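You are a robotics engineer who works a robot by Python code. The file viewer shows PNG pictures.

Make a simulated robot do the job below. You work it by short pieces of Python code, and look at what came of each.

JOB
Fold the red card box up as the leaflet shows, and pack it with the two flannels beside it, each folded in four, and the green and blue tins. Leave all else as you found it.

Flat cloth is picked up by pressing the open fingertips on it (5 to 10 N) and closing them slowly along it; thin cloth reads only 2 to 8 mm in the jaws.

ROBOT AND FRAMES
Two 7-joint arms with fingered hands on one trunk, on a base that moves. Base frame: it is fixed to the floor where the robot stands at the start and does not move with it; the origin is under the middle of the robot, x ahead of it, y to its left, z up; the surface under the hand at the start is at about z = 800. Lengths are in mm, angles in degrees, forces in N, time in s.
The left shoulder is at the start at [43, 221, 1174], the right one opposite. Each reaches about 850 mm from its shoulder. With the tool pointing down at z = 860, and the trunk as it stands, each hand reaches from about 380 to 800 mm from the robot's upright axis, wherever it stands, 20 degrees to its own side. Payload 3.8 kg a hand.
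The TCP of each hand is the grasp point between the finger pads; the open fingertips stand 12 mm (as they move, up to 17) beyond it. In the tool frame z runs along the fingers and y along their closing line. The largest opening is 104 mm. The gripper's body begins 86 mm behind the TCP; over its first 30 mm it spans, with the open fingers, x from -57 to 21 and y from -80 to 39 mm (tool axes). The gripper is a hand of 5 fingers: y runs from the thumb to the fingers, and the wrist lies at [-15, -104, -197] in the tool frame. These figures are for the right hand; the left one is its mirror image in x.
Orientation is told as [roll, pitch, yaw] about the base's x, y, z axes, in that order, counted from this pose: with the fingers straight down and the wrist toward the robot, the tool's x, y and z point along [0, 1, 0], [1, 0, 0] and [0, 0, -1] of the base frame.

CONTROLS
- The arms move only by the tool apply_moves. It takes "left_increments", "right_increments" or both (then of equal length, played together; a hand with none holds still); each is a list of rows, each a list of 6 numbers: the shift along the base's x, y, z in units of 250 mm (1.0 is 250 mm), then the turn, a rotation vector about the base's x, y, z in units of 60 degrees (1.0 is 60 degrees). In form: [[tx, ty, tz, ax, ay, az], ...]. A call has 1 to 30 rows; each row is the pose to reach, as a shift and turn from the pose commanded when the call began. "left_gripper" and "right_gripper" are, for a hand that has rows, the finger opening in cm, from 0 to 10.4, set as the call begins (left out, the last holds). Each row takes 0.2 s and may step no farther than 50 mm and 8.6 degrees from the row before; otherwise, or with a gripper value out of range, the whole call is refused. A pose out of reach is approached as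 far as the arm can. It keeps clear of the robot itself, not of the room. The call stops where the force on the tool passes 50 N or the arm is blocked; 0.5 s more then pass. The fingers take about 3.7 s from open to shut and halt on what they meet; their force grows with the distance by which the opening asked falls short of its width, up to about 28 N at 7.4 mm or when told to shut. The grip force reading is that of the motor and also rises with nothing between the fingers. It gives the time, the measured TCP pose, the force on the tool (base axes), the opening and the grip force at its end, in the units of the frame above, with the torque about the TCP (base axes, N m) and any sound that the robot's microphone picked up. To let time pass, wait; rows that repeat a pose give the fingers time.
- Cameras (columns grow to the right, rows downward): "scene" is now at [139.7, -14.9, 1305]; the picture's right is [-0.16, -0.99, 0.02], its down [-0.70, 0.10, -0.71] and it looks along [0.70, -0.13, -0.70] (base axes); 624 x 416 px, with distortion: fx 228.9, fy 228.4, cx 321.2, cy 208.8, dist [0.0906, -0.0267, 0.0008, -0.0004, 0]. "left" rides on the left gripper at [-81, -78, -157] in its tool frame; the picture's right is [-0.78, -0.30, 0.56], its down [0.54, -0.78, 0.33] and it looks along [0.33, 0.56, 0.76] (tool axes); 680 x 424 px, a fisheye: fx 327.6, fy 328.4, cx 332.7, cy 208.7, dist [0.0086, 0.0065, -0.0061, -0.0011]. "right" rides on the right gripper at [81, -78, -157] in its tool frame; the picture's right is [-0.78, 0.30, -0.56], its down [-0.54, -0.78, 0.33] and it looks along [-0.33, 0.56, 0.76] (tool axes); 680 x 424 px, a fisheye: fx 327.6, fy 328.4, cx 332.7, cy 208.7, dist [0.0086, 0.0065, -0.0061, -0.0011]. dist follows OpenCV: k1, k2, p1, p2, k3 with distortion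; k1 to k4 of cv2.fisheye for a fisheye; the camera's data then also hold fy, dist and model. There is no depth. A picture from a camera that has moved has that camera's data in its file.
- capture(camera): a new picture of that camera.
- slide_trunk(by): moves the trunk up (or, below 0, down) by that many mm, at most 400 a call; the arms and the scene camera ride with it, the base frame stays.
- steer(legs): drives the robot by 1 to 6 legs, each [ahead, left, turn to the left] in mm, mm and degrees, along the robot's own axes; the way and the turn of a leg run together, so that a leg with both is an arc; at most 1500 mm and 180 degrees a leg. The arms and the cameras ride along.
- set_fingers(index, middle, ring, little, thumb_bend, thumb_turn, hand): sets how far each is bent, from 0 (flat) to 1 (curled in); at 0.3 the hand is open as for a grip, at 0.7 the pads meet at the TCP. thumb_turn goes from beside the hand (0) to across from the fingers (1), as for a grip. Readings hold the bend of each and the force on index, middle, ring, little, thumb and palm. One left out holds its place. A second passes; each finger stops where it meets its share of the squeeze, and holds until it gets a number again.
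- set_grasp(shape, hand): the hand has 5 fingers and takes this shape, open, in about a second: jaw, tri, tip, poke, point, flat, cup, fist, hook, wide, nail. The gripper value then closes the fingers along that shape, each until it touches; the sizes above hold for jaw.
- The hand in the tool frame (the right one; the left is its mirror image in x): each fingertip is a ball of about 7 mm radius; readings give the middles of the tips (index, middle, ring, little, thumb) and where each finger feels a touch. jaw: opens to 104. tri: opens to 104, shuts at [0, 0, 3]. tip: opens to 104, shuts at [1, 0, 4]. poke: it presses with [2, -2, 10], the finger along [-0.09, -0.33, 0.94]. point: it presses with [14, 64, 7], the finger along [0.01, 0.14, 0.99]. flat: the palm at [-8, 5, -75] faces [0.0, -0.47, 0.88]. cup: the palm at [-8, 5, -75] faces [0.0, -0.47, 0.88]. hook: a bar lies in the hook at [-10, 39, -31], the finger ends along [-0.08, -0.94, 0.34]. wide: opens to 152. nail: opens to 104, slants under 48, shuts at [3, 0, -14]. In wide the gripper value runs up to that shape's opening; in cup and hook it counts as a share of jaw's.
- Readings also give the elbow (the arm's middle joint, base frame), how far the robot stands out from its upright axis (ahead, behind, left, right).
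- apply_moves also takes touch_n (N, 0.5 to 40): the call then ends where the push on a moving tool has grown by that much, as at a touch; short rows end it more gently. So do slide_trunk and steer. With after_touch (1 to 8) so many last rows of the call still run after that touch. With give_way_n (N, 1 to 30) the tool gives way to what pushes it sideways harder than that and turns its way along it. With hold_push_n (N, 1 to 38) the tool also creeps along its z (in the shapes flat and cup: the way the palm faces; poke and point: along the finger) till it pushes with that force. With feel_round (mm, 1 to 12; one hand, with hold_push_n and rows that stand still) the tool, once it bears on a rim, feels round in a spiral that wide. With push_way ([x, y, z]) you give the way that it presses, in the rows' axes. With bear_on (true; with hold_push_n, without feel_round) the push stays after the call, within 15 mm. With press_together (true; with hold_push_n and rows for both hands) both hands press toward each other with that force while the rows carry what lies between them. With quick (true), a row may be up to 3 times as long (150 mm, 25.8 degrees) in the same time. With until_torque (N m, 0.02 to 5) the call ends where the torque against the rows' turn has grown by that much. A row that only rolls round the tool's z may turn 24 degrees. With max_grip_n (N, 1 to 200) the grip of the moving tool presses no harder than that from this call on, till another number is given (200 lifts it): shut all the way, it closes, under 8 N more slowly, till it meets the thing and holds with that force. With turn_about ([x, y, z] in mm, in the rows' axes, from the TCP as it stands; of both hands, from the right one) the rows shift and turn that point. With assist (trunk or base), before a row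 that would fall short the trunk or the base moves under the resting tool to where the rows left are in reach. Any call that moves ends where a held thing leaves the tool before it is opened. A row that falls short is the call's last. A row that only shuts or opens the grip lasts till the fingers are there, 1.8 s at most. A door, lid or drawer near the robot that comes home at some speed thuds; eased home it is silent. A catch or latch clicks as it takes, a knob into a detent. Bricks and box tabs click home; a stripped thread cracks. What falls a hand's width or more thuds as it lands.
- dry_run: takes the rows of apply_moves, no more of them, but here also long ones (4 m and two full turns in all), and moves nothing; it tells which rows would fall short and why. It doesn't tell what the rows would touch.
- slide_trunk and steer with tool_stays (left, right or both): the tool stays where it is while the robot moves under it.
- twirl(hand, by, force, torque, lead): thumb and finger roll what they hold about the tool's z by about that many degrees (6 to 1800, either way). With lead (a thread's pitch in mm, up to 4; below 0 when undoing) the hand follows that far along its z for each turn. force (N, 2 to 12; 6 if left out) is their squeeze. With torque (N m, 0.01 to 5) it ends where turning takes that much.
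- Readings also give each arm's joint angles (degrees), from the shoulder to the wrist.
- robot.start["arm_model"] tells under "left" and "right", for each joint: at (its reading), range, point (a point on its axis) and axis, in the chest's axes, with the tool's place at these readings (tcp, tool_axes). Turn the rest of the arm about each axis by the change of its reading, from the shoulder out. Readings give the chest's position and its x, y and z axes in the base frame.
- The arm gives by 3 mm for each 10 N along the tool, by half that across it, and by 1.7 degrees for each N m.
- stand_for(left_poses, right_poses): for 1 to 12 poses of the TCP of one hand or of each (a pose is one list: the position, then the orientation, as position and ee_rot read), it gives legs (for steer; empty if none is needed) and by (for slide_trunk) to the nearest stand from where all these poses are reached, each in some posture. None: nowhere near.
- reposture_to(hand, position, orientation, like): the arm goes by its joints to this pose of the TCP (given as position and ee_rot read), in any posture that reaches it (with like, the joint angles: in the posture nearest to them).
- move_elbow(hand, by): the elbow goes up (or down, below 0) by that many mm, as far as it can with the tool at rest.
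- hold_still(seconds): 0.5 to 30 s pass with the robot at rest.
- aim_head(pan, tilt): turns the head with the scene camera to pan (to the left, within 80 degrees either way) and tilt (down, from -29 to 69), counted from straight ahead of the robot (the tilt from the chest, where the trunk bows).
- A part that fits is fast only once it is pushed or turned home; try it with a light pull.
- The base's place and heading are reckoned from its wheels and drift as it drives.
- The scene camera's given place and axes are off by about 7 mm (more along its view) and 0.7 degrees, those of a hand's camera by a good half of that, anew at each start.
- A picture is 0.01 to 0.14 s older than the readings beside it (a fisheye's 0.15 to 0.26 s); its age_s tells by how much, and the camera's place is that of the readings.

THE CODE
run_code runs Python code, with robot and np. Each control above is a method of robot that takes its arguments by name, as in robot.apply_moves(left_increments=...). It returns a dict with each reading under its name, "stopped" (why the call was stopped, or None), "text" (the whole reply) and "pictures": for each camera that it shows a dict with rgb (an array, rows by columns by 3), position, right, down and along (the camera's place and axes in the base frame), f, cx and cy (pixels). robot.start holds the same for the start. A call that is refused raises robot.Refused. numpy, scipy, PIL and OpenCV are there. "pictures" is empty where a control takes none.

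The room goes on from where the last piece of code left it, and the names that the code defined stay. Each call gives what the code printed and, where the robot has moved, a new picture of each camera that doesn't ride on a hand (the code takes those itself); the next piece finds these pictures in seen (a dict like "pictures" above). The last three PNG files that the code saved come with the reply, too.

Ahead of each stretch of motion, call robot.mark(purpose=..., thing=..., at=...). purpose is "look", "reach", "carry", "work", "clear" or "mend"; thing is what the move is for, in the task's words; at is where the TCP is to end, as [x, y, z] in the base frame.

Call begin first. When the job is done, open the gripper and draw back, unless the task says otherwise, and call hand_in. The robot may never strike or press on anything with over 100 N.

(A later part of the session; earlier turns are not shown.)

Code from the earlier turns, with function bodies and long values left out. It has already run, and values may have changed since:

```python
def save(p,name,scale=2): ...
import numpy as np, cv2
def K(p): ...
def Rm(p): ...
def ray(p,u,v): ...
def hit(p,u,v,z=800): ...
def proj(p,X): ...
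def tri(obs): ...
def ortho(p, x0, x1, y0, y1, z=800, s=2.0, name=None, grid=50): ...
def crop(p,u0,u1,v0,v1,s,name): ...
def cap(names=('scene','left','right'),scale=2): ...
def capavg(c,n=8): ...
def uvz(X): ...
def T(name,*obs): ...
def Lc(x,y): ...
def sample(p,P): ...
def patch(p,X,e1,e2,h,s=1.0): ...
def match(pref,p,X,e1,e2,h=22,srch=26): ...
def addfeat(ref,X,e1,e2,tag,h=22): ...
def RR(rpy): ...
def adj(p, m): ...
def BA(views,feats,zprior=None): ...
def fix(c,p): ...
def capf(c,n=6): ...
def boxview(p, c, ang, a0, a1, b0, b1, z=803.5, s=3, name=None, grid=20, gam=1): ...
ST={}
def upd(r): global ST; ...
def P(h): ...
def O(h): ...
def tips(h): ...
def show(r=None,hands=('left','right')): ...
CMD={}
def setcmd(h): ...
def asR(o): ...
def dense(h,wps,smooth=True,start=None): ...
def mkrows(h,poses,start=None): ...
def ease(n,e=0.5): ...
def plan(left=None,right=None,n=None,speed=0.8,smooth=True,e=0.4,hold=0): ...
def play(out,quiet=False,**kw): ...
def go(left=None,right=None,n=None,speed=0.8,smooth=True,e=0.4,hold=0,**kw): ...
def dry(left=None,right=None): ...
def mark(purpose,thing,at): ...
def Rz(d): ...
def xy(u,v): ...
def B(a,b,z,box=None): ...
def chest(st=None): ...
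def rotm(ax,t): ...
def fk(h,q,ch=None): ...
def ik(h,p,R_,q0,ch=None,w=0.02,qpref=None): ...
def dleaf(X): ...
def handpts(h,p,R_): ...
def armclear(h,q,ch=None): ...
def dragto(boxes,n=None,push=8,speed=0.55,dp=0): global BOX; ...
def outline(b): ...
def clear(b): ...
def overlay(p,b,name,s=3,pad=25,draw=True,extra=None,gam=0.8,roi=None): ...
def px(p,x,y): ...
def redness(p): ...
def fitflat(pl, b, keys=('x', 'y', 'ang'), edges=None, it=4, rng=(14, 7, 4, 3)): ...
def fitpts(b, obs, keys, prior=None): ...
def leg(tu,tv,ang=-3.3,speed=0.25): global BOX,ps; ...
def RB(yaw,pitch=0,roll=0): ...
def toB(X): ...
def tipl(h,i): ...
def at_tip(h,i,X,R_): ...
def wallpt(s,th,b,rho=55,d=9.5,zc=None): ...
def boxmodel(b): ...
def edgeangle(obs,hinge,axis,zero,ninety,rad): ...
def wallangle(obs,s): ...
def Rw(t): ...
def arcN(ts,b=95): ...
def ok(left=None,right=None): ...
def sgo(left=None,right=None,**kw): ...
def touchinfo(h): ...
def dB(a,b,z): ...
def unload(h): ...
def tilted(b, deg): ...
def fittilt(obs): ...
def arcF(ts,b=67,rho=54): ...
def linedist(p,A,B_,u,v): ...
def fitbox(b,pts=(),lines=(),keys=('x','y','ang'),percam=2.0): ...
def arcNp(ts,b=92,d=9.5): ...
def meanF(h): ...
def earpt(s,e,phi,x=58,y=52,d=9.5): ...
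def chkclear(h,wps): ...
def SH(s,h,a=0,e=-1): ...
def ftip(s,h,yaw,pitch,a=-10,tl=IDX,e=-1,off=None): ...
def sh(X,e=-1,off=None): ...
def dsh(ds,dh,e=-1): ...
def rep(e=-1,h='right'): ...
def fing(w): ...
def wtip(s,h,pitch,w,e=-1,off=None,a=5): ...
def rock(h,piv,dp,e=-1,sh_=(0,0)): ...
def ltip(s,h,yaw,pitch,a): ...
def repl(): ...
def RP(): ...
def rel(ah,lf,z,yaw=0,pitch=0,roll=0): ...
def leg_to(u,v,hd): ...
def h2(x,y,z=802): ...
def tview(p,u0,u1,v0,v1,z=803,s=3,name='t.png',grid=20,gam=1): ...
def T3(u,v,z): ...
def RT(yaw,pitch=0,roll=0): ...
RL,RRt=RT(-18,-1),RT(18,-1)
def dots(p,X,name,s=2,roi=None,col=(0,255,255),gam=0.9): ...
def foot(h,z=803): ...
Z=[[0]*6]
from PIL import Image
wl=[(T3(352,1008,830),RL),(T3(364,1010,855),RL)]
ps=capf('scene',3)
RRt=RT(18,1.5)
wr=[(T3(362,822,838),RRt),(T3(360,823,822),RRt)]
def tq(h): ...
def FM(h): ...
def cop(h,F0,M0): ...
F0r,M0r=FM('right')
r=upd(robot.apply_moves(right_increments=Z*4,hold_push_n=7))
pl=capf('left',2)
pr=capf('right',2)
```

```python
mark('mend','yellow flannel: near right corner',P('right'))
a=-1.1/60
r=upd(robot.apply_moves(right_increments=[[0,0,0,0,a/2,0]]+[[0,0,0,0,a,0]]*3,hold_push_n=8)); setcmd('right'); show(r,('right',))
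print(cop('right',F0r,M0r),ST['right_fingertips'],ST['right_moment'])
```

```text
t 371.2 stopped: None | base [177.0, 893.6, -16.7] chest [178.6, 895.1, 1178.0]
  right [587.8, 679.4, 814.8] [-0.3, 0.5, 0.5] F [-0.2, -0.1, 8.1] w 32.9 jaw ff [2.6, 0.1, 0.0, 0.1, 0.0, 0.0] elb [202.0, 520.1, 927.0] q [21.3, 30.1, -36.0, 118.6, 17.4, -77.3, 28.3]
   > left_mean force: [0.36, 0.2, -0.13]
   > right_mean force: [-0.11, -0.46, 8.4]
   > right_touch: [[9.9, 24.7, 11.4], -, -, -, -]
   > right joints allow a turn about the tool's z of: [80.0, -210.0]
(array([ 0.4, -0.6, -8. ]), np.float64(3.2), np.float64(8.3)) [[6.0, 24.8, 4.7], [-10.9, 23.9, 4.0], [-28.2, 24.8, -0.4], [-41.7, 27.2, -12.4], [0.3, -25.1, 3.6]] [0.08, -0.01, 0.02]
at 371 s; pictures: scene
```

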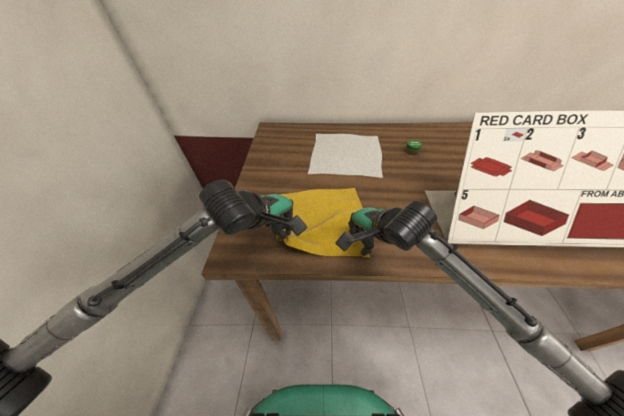

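```python
r=upd(robot.apply_moves(right_increments=Z*8,right_gripper=0,hold_push_n=8)); setcmd('right'); show(r,('right',))
print(cop('right',F0r,M0r),ST['right_fingertips'],ST['right_bend'],ST['right_grasp_force'])
pl=capf('left',2); pr=capf('right',2); ps=capf('scene',3)
dots(pl,[], 'l.png',s=5,roi=(420,640,0,160)); dots(pr,[],'r.png',s=4,roi=(220,480,170,360)); tview(ps,280,660,700,1120,z=805,s=2.5,name='t.png',grid=20)
```

```text
t 377.2 stopped: None | base [177.0, 893.6, -16.7] chest [178.5, 894.9, 1178.1]
  right [587.8, 679.0, 815.0] [-0.3, 0.7, 0.6] F [-0.7, -1.0, 8.0] w 0.0 jaw ff [0.4, 0.0, 0.0, 0.0, 0.0, 0.0] elb [203.1, 519.9, 926.8] q [21.5, 30.0, -36.0, 118.5, 17.6, -77.6, 28.1]
   > left_mean force: [0.31, 0.16, -0.18]
   > right_mean force: [-0.71, -1.01, 7.77]
   > right_touch: [[8.5, 6.2, 10.7], -, -, -, -]
   > right joints allow a turn about the tool's z of: [80.0, -210.0]
(array([-0.5, -1.1, -7.9]), np.float64(1.9), np.float64(6.6)) [[5.7, 6.4, 4.1], [-11.4, 0.0, 4.2], [-27.8, -1.1, 0.8], [-40.9, 0.5, -12.6], [2.4, -5.5, 2.7]] [0.7, 0.72, 0.72, 0.72, 0.7, 1.0] 28.5
at 377 s; pictures: scene, l.png, r.png, t.png
```

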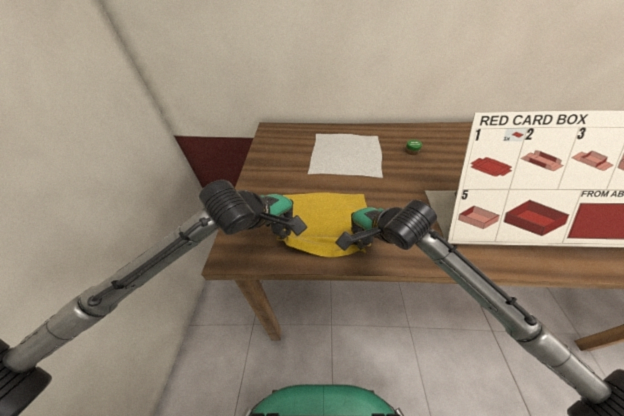

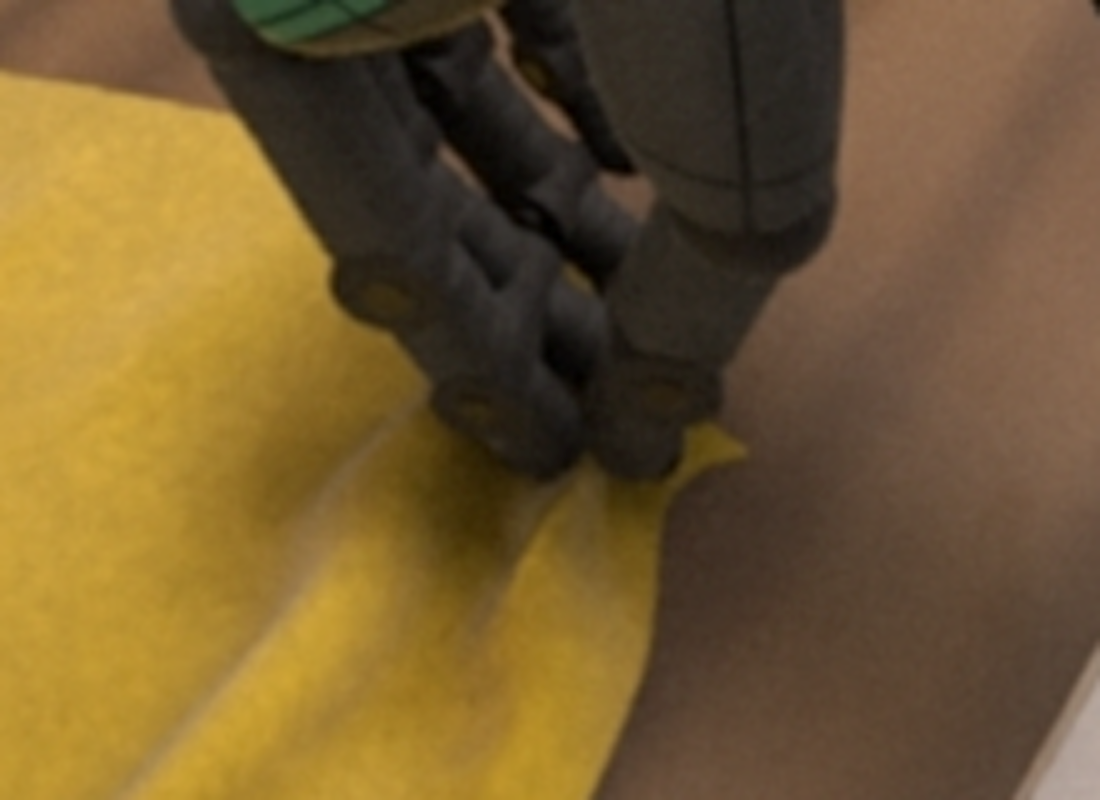

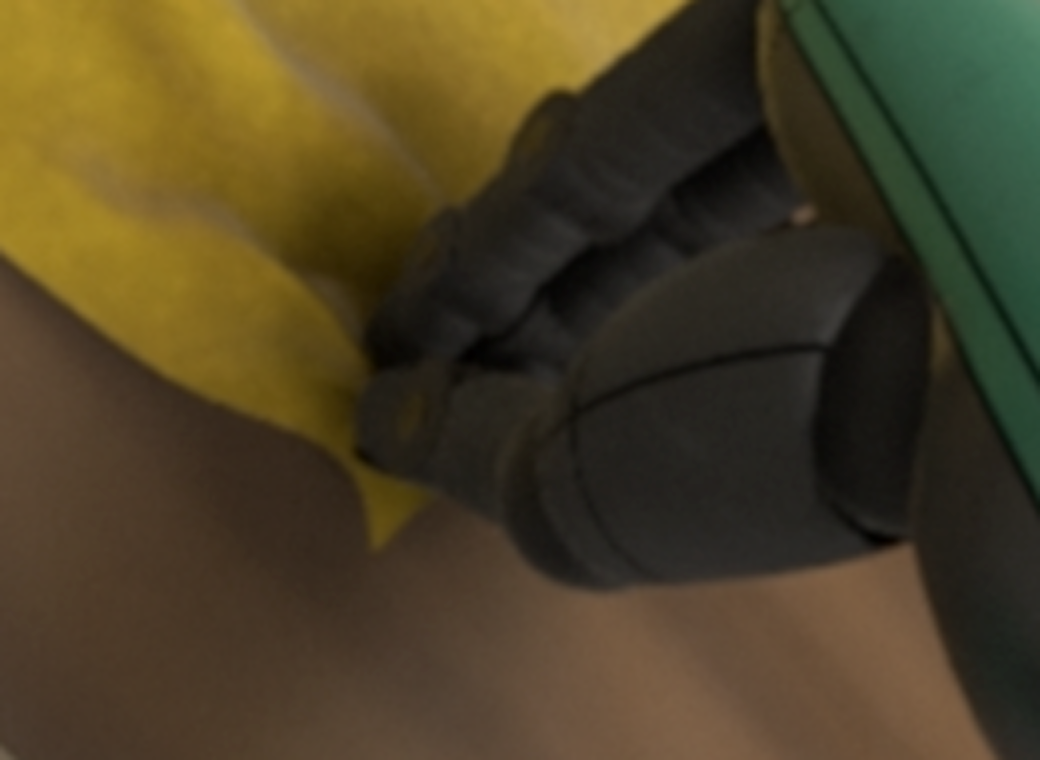

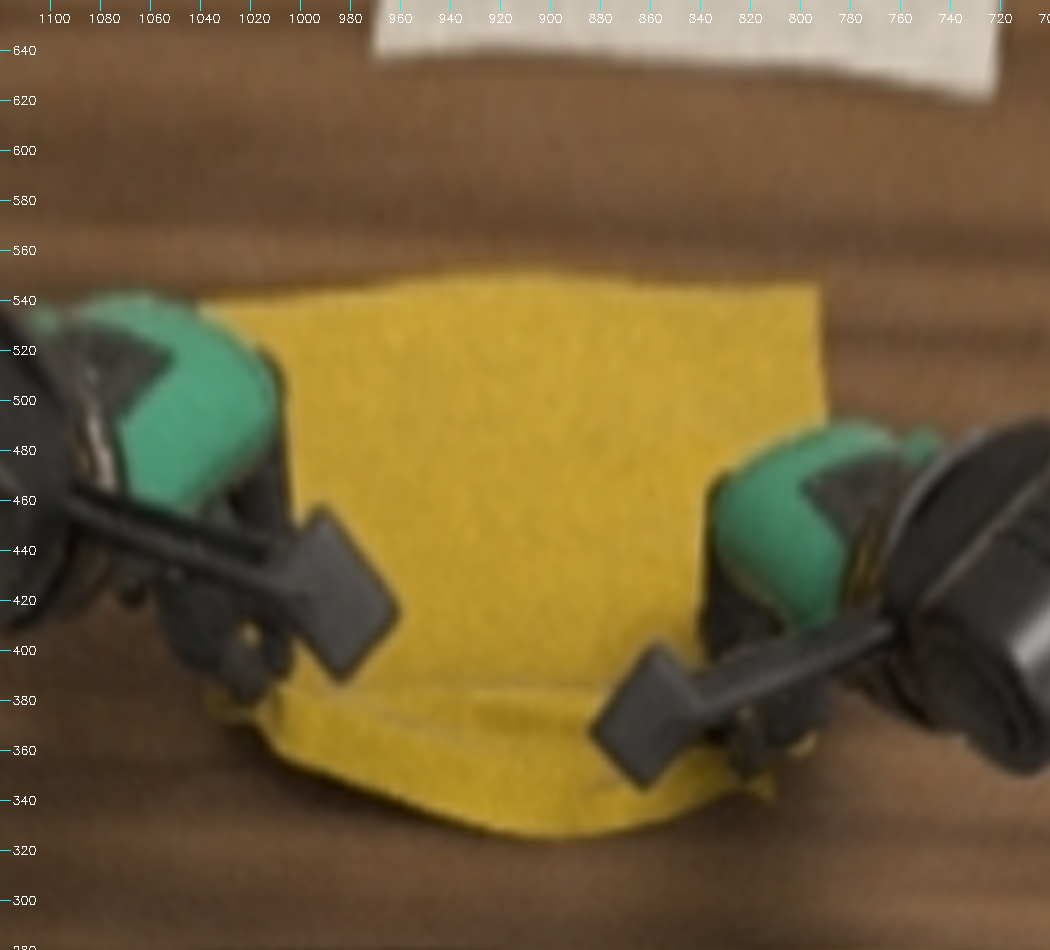

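```python
unload('right'); RRt=RT(18,0.3)
wl=[(T3(366,1011,855),RL),(T3(385,1014,866),RL),(T3(405,1015,878),RL),(T3(425,1016,881),RL)]
wr=[(T3(362,822,835),RRt),(T3(385,819,866),RRt),(T3(406,818,878),RRt),(T3(427,817,881),RRt)]
mark('work','yellow flannel: first fold',T3(490,1016,830))
r=sgo(left=wl,right=wr,n=9)
ps=capf('scene',3); pl=capf('left',2); pr=capf('right',2)
tview(ps,280,660,700,1120,z=805,s=2.5,name='t.png',grid=20)
Image.fromarray(pl['rgb']).resize((1360,848),Image.LANCZOS).save('l.png')
Image.fromarray(pr['rgb']).resize((1360,848),Image.LANCZOS).save('r.png')
```

```text
t 379.7 stopped: None | base [177.0, 893.6, -16.7] chest [179.6, 894.5, 1177.9]
  left [706.7, 844.5, 880.3] [-0.1, -0.9, -35.2] F [0.0, 0.0, -0.3] w 0.0 jaw ff [0.0, 0.0, 0.0, 0.1, 0.0, 0.0] elb [474.0, 1192.2, 975.1] q [39.6, 34.2, -39.5, 111.1, 31.7, -77.8, 28.1]
  right [649.6, 654.5, 880.5] [0.1, 0.4, 0.9] F [0.0, -0.2, -0.1] w 0.0 jaw ff [0.0, 0.1, 0.0, 0.0, 0.0, 0.1] elb [267.1, 522.9, 948.1] q [35.0, 25.2, -32.5, 109.9, 25.5, -83.7, 22.3]
   > left joints allow a turn about the tool's z of: [190.0, -90.0]
   > right joints allow a turn about the tool's z of: [80.0, -190.0]
at 380 s; pictures: scene, t.png, l.png, r.png
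```

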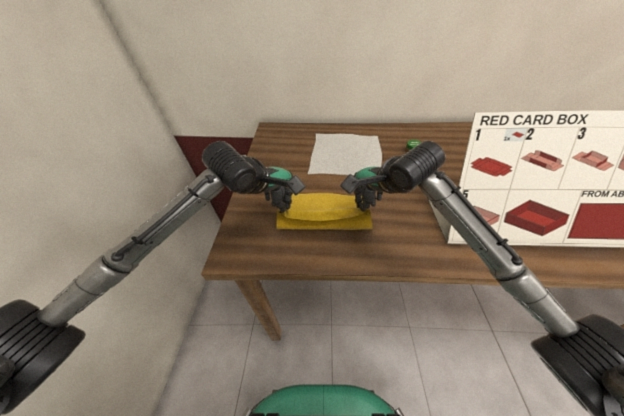

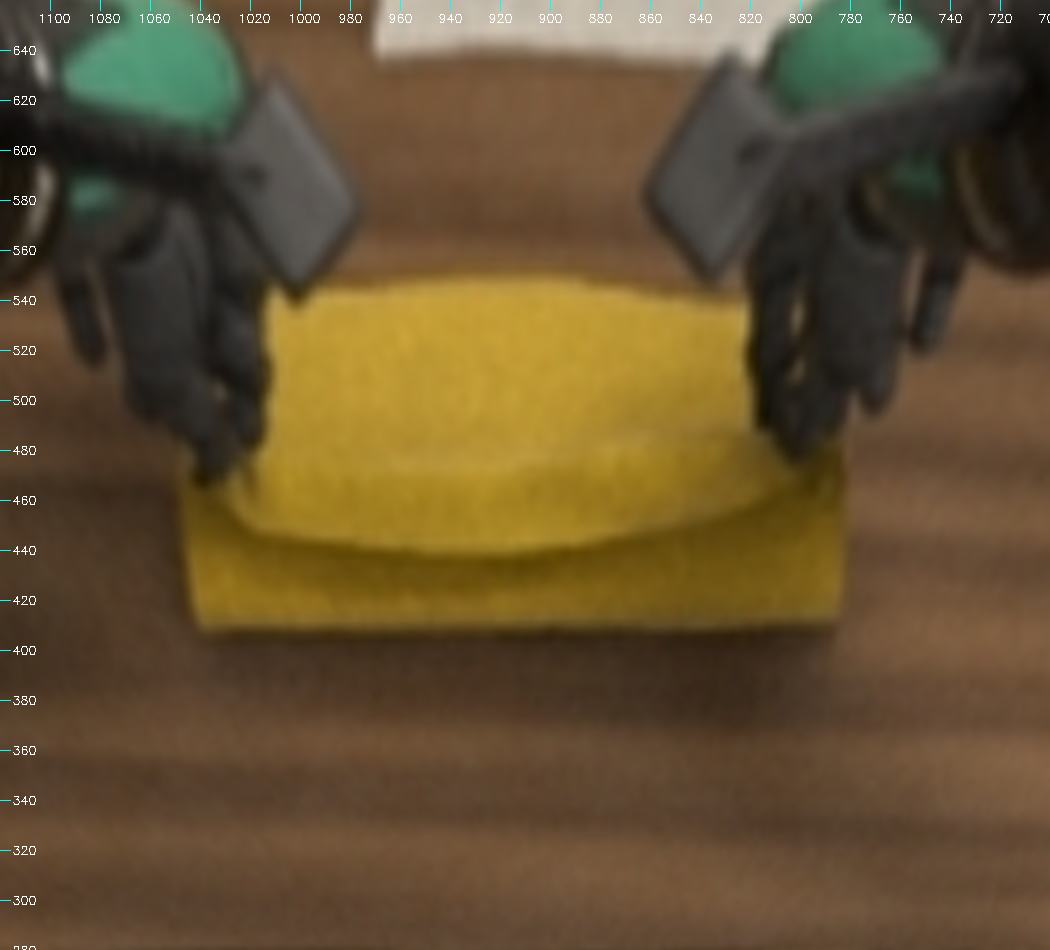

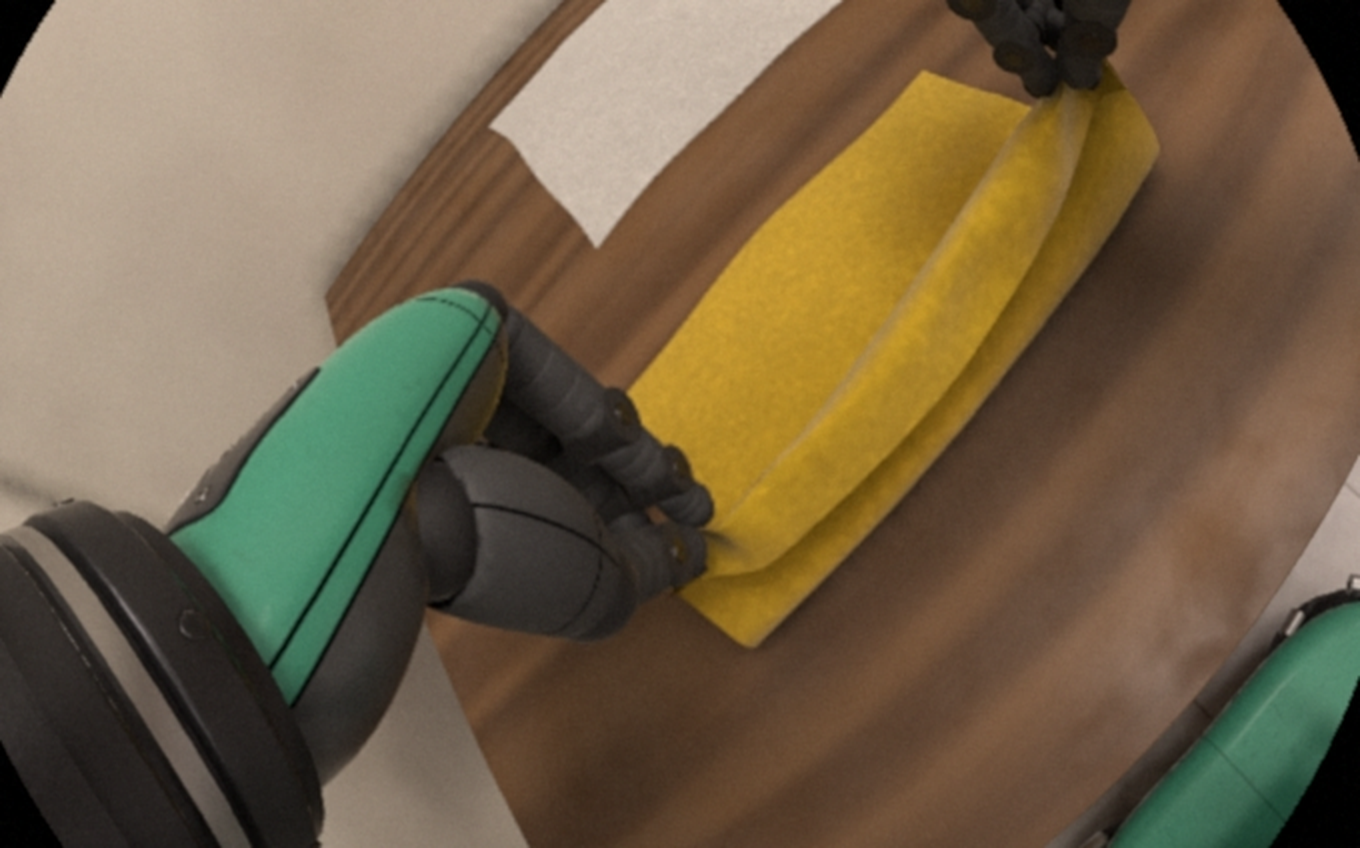

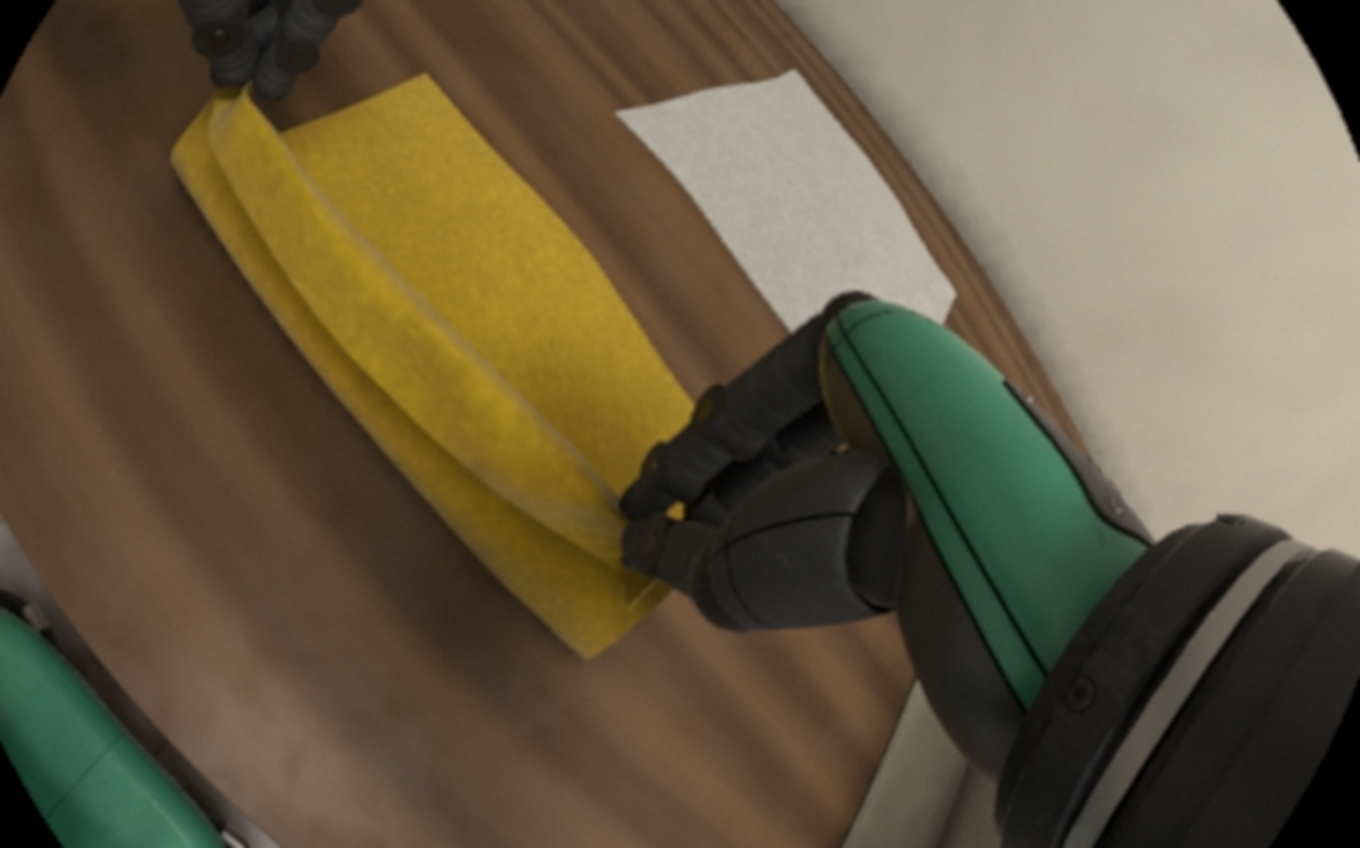

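```python
wl=[(T3(452,1016,873),RL),(T3(476,1016,854),RL),(T3(492,1016,835),RL)]
wr=[(T3(452,817,873),RRt),(T3(476,817,854),RRt),(T3(491,817,835),RRt)]
r=sgo(left=wl,right=wr,n=8)
def look3(u0=280,u1=660,v0=700,v1=1120,z=805,s=2.5):
    global ps,pl,pr
    ps=capf('scene',3); pl=capf('left',2); pr=capf('right',2)
    tview(ps,u0,u1,v0,v1,z=z,s=s,name='t.png',grid=20)
    Image.fromarray(pl['rgb']).resize((1360,848),Image.LANCZOS).save('l.png')
    Image.fromarray(pr['rgb']).resize((1360,848),Image.LANCZOS).save('r.png')
look3()
```

```text
t 381.8 stopped: None | base [177.0, 893.6, -16.7] chest [179.5, 894.5, 1177.9]
  left [771.2, 825.4, 834.2] [-0.1, -0.9, -35.2] F [0.1, 0.0, -0.1] w 0.0 jaw ff [0.0, 0.0, 0.0, 0.0, 0.0, 0.1] elb [488.9, 1153.0, 975.1] q [44.3, 27.0, -41.7, 91.1, 31.2, -67.6, 20.8]
  right [710.3, 635.3, 834.0] [0.3, 0.4, 0.8] F [0.2, -0.2, 0.0] w 0.0 jaw ff [0.0, 0.0, 0.1, 0.0, 0.0, 0.1] elb [297.1, 539.9, 954.0] q [40.0, 20.2, -34.1, 90.9, 25.2, -72.6, 16.5]
   > left joints allow a turn about the tool's z of: [90.0, -120.0]
   > right joints allow a turn about the tool's z of: [120.0, -90.0]
at 382 s; pictures: scene, t.png, l.png, r.png
```

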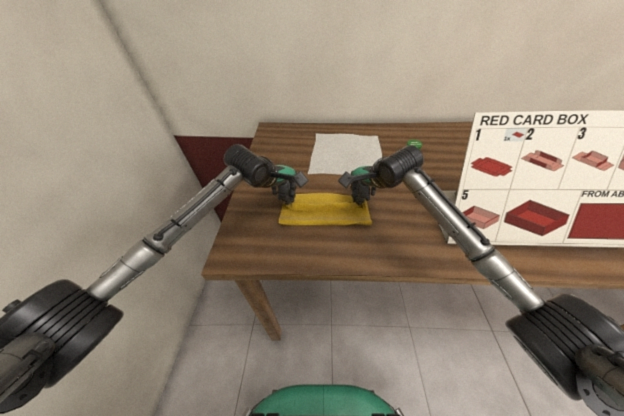

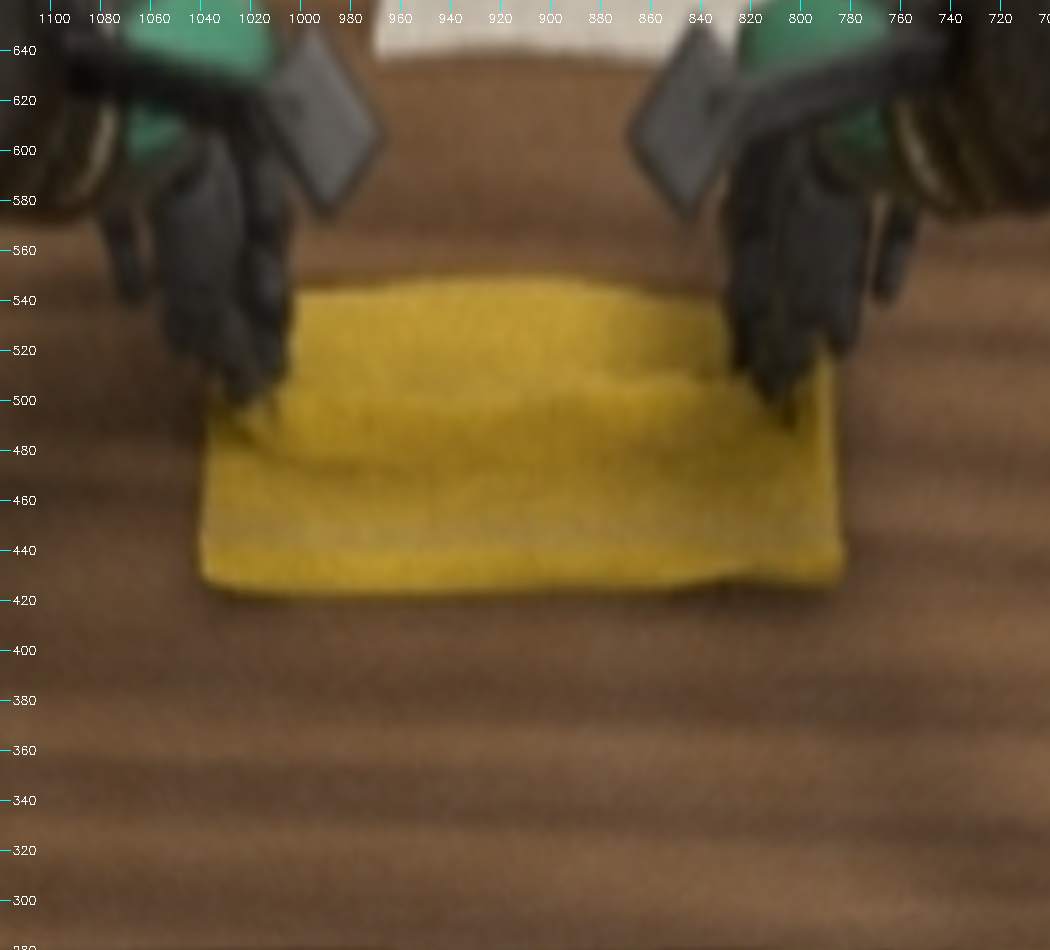

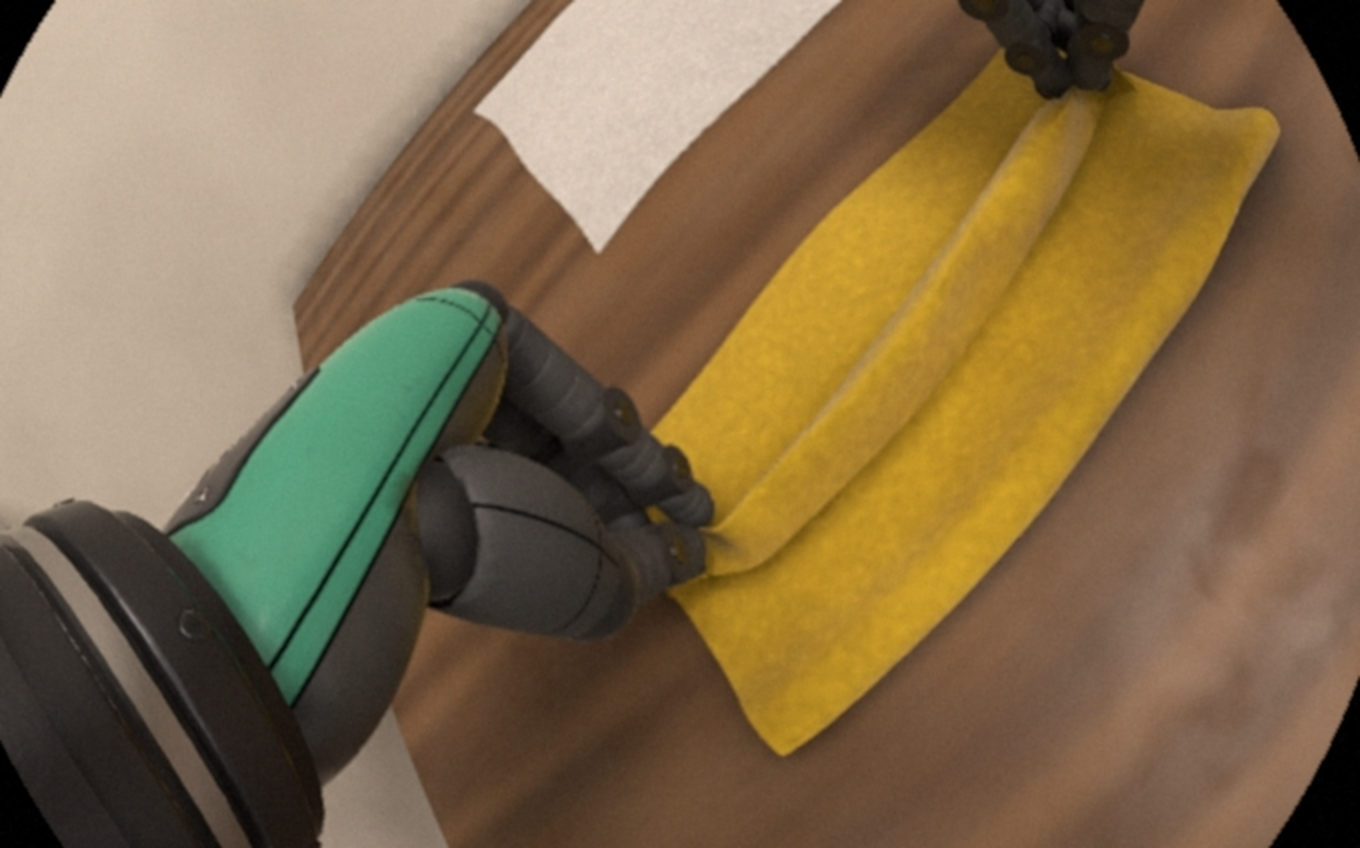

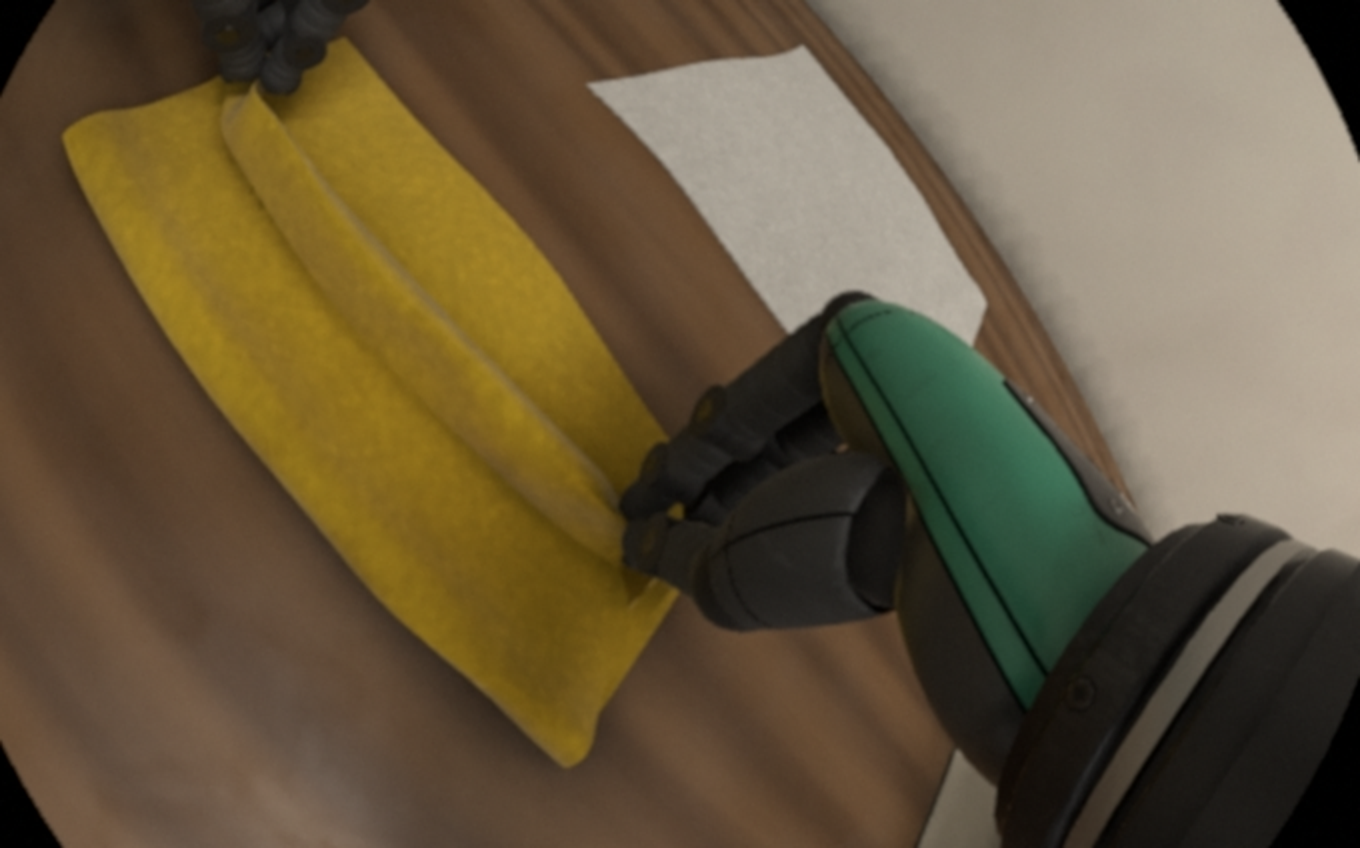

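```python
r=sgo(left=[(T3(503,1016,832),RL)],right=[(T3(501,817,832),RRt)],n=3,quiet=True)
mark('clear','yellow flannel',T3(520,1016,836))
wl=[(T3(504,1016,832),RL),(T3(522,1016,834),RL)]
wr=[(T3(502,817,832),RRt),(T3(520,817,834),RRt)]
o=plan(wl,wr,n=6)
o={h:[(CMD[h][0],CMD[h][1])]*3+v for h,v in o.items()}
r=play(o,left_gripper=4.5,right_gripper=4.5)
look3()
```

```text
t 385.9 stopped: None | base [177.0, 893.6, -16.7] chest [179.5, 894.5, 1177.9]
  left [799.1, 816.9, 833.4] [0.3, -0.7, -35.2] F [0.3, 0.2, -0.2] w 45.2 jaw ff [0.1, 0.0, 0.1, 0.0, 0.1, 0.0] elb [501.0, 1132.0, 982.9] q [48.3, 23.6, -42.0, 82.7, 31.9, -65.7, 17.4]
  right [737.9, 627.2, 833.6] [0.3, 0.3, 0.8] F [0.0, -0.4, 0.1] w 45.0 jaw ff [0.1, 0.0, 0.0, 0.1, 0.0, 0.0] elb [317.9, 547.0, 965.0] q [44.3, 17.5, -34.1, 82.7, 26.1, -70.1, 13.7]
   > left joints allow a turn about the tool's z of: [80.0, -110.0]
   > right joints allow a turn about the tool's z of: [100.0, -80.0]
at 386 s; pictures: scene, t.png, l.png, r.png
```

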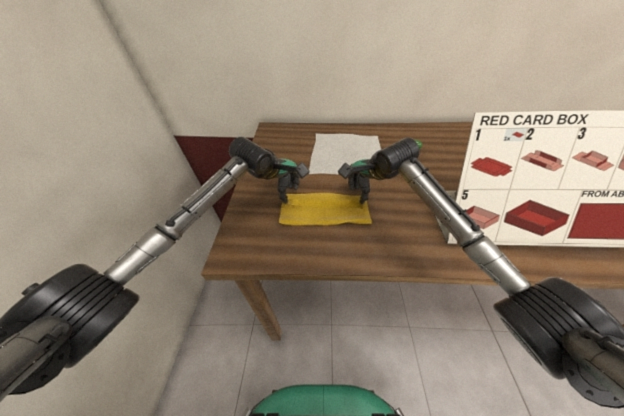

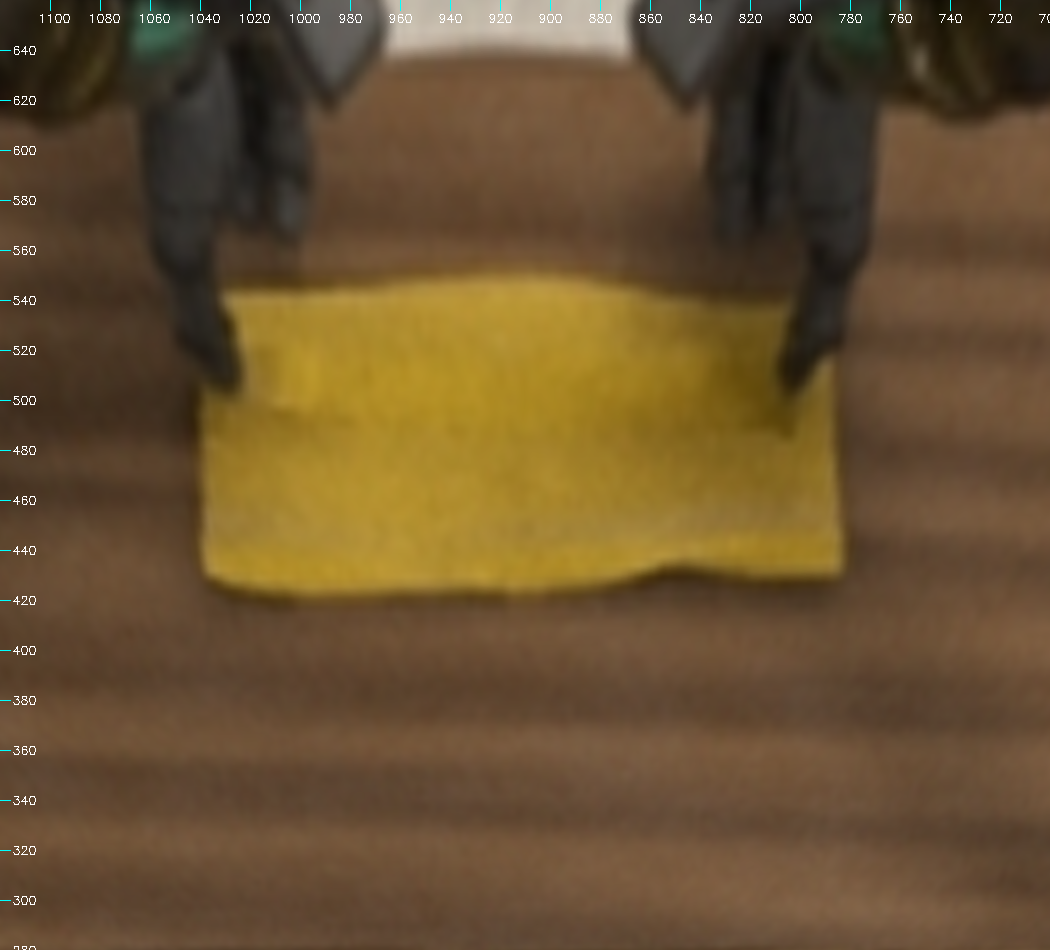

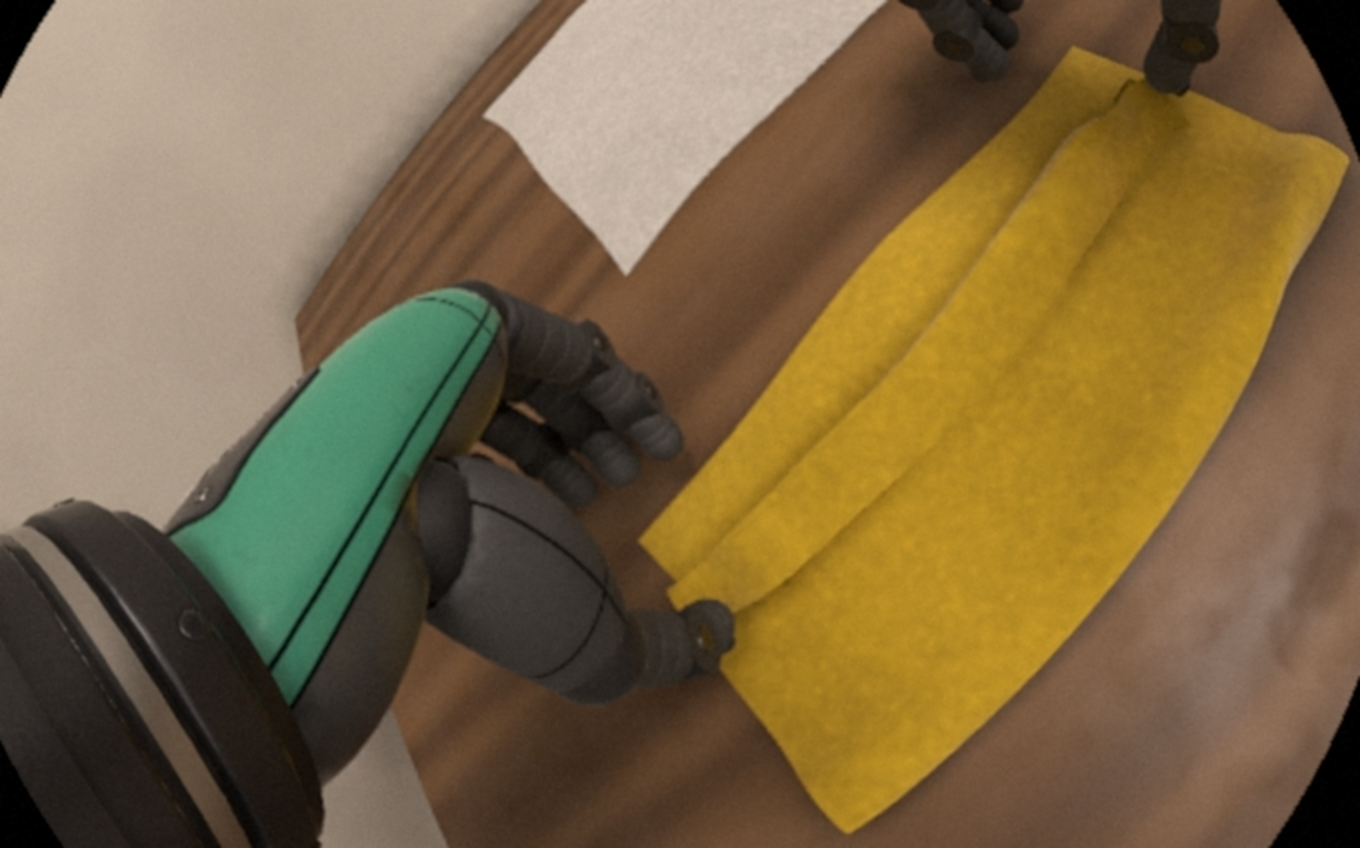

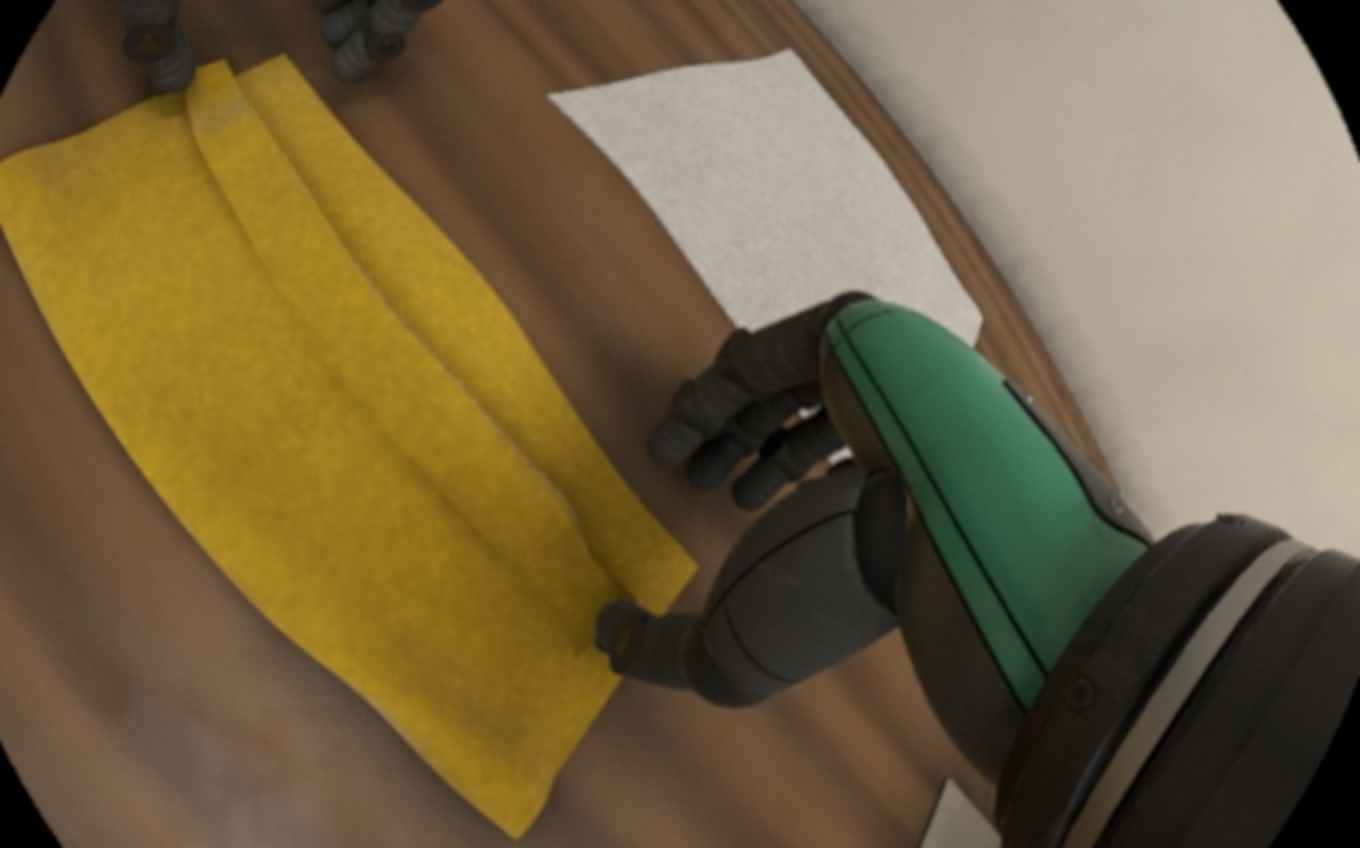

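```python
pl=capf('left',5); pr=capf('right',5)
def enh(name,lo=0.45,hi=0.98):
    im=np.array(Image.open(name)).astype(float); g=im[...,0]*0.5+im[...,1]*0.5
    m=(im[...,0]-im[...,2]>90)
    a,b=np.percentile(g[m],[1,99.5]); o=np.clip((g-a)/(b-a),0,1)*255
    out=im.copy(); out[m]=np.stack([o,o,o*0.6],-1)[m]; Image.fromarray(out.astype(np.uint8)).save(name)
tview(pl,400,580,760,1070,z=810,s=4,name='l.png',grid=20); enh('l.png')
tview(pr,400,580,760,1070,z=810,s=4,name='r.png',grid=20); enh('r.png')
print(uvz(tips('left')[4]),uvz(tips('right')[4]))
```

```text
[ 492.  1026.3  829.6] [489.4 807.3 831.1]
at 386 s; pictures: l.png, r.png
```

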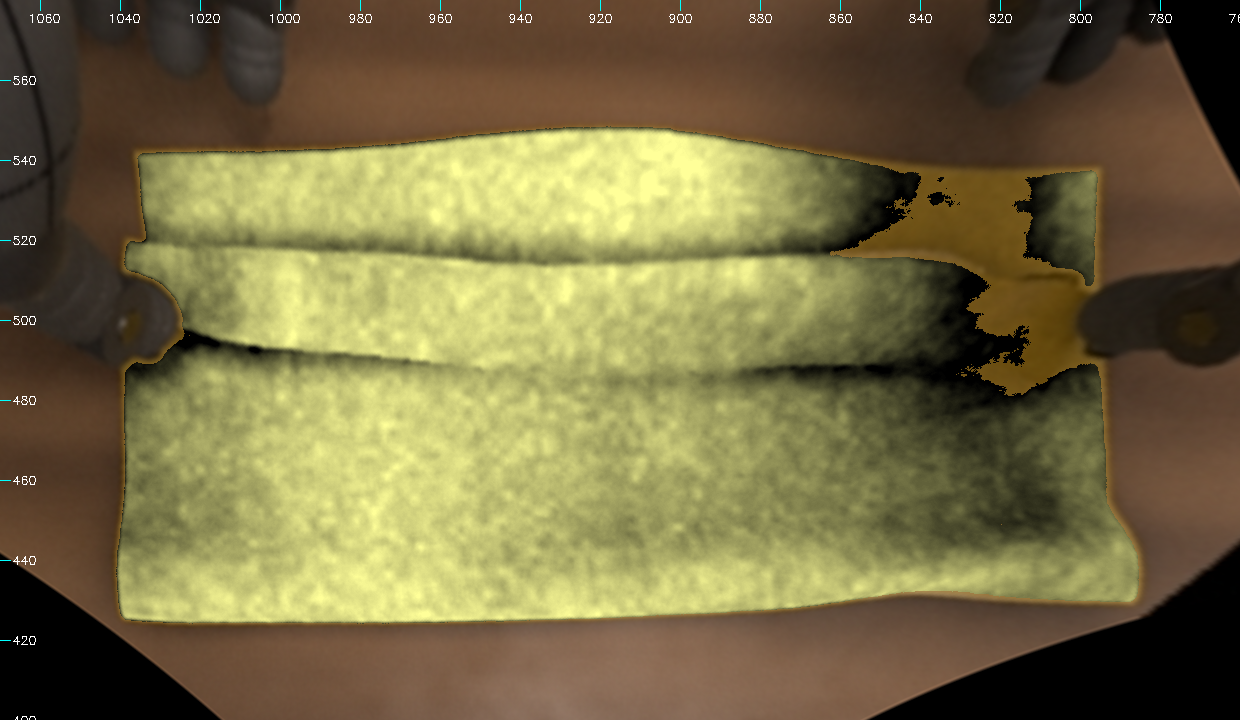

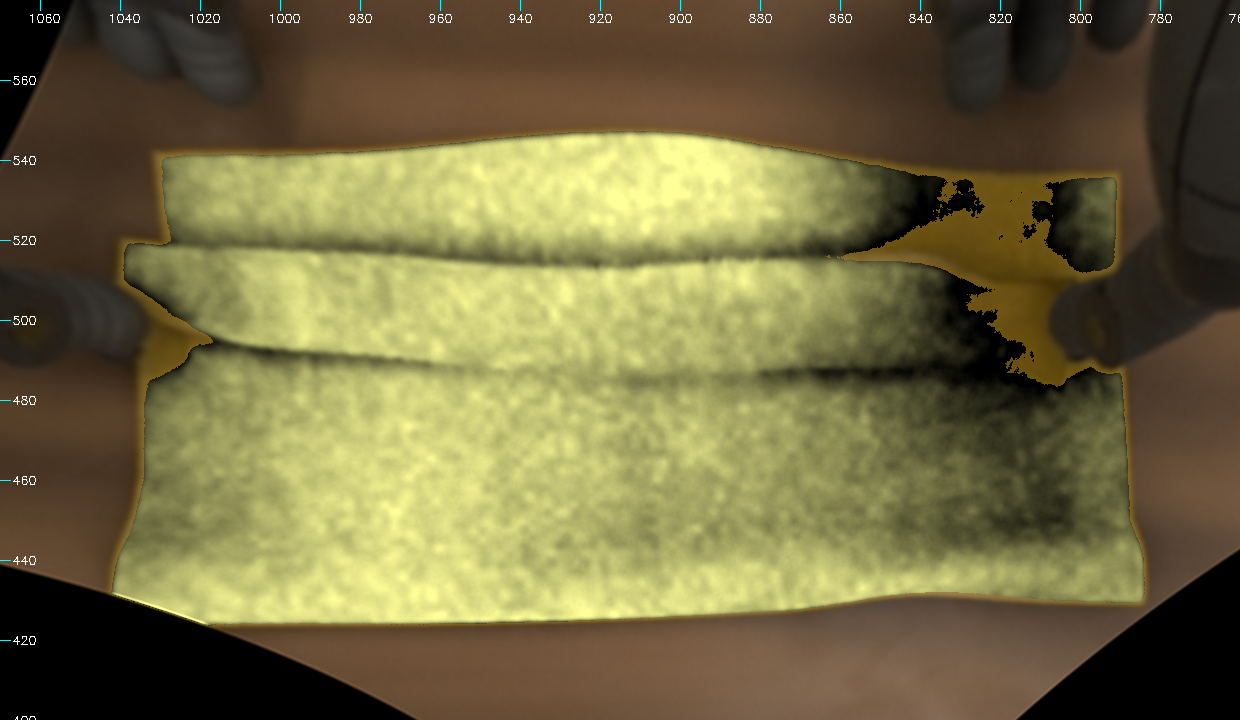

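```python
def zoom(p,roi,s,name,g=1.0,lo=20,hi=220):
    u0,u1,v0,v1=roi; im=cv2.resize(p['rgb'][v0:v1,u0:u1],None,fx=s,fy=s,interpolation=cv2.INTER_CUBIC).astype(float)
    im=np.clip((im-lo)/(hi-lo),0,1)**g*255; Image.fromarray(im.astype(np.uint8)).save(name); p['_o']=(u0,v0,s); return im.astype(np.uint8)
a=zoom(pr,(50,170,0,90),7,'a.png'); b=zoom(pl,(300,420,250,340),7,'b.png')
Image.fromarray(np.hstack([a,b])).save('l.png')
a=zoom(pl,(510,630,10,100),7,'a.png',lo=10,hi=190); b=zoom(pr,(250,370,260,350),7,'b.png',lo=10,hi=170)
Image.fromarray(np.hstack([a,b])).save('r.png')
```

```text
at 386 s; pictures: a.png, b.png, r.png
```

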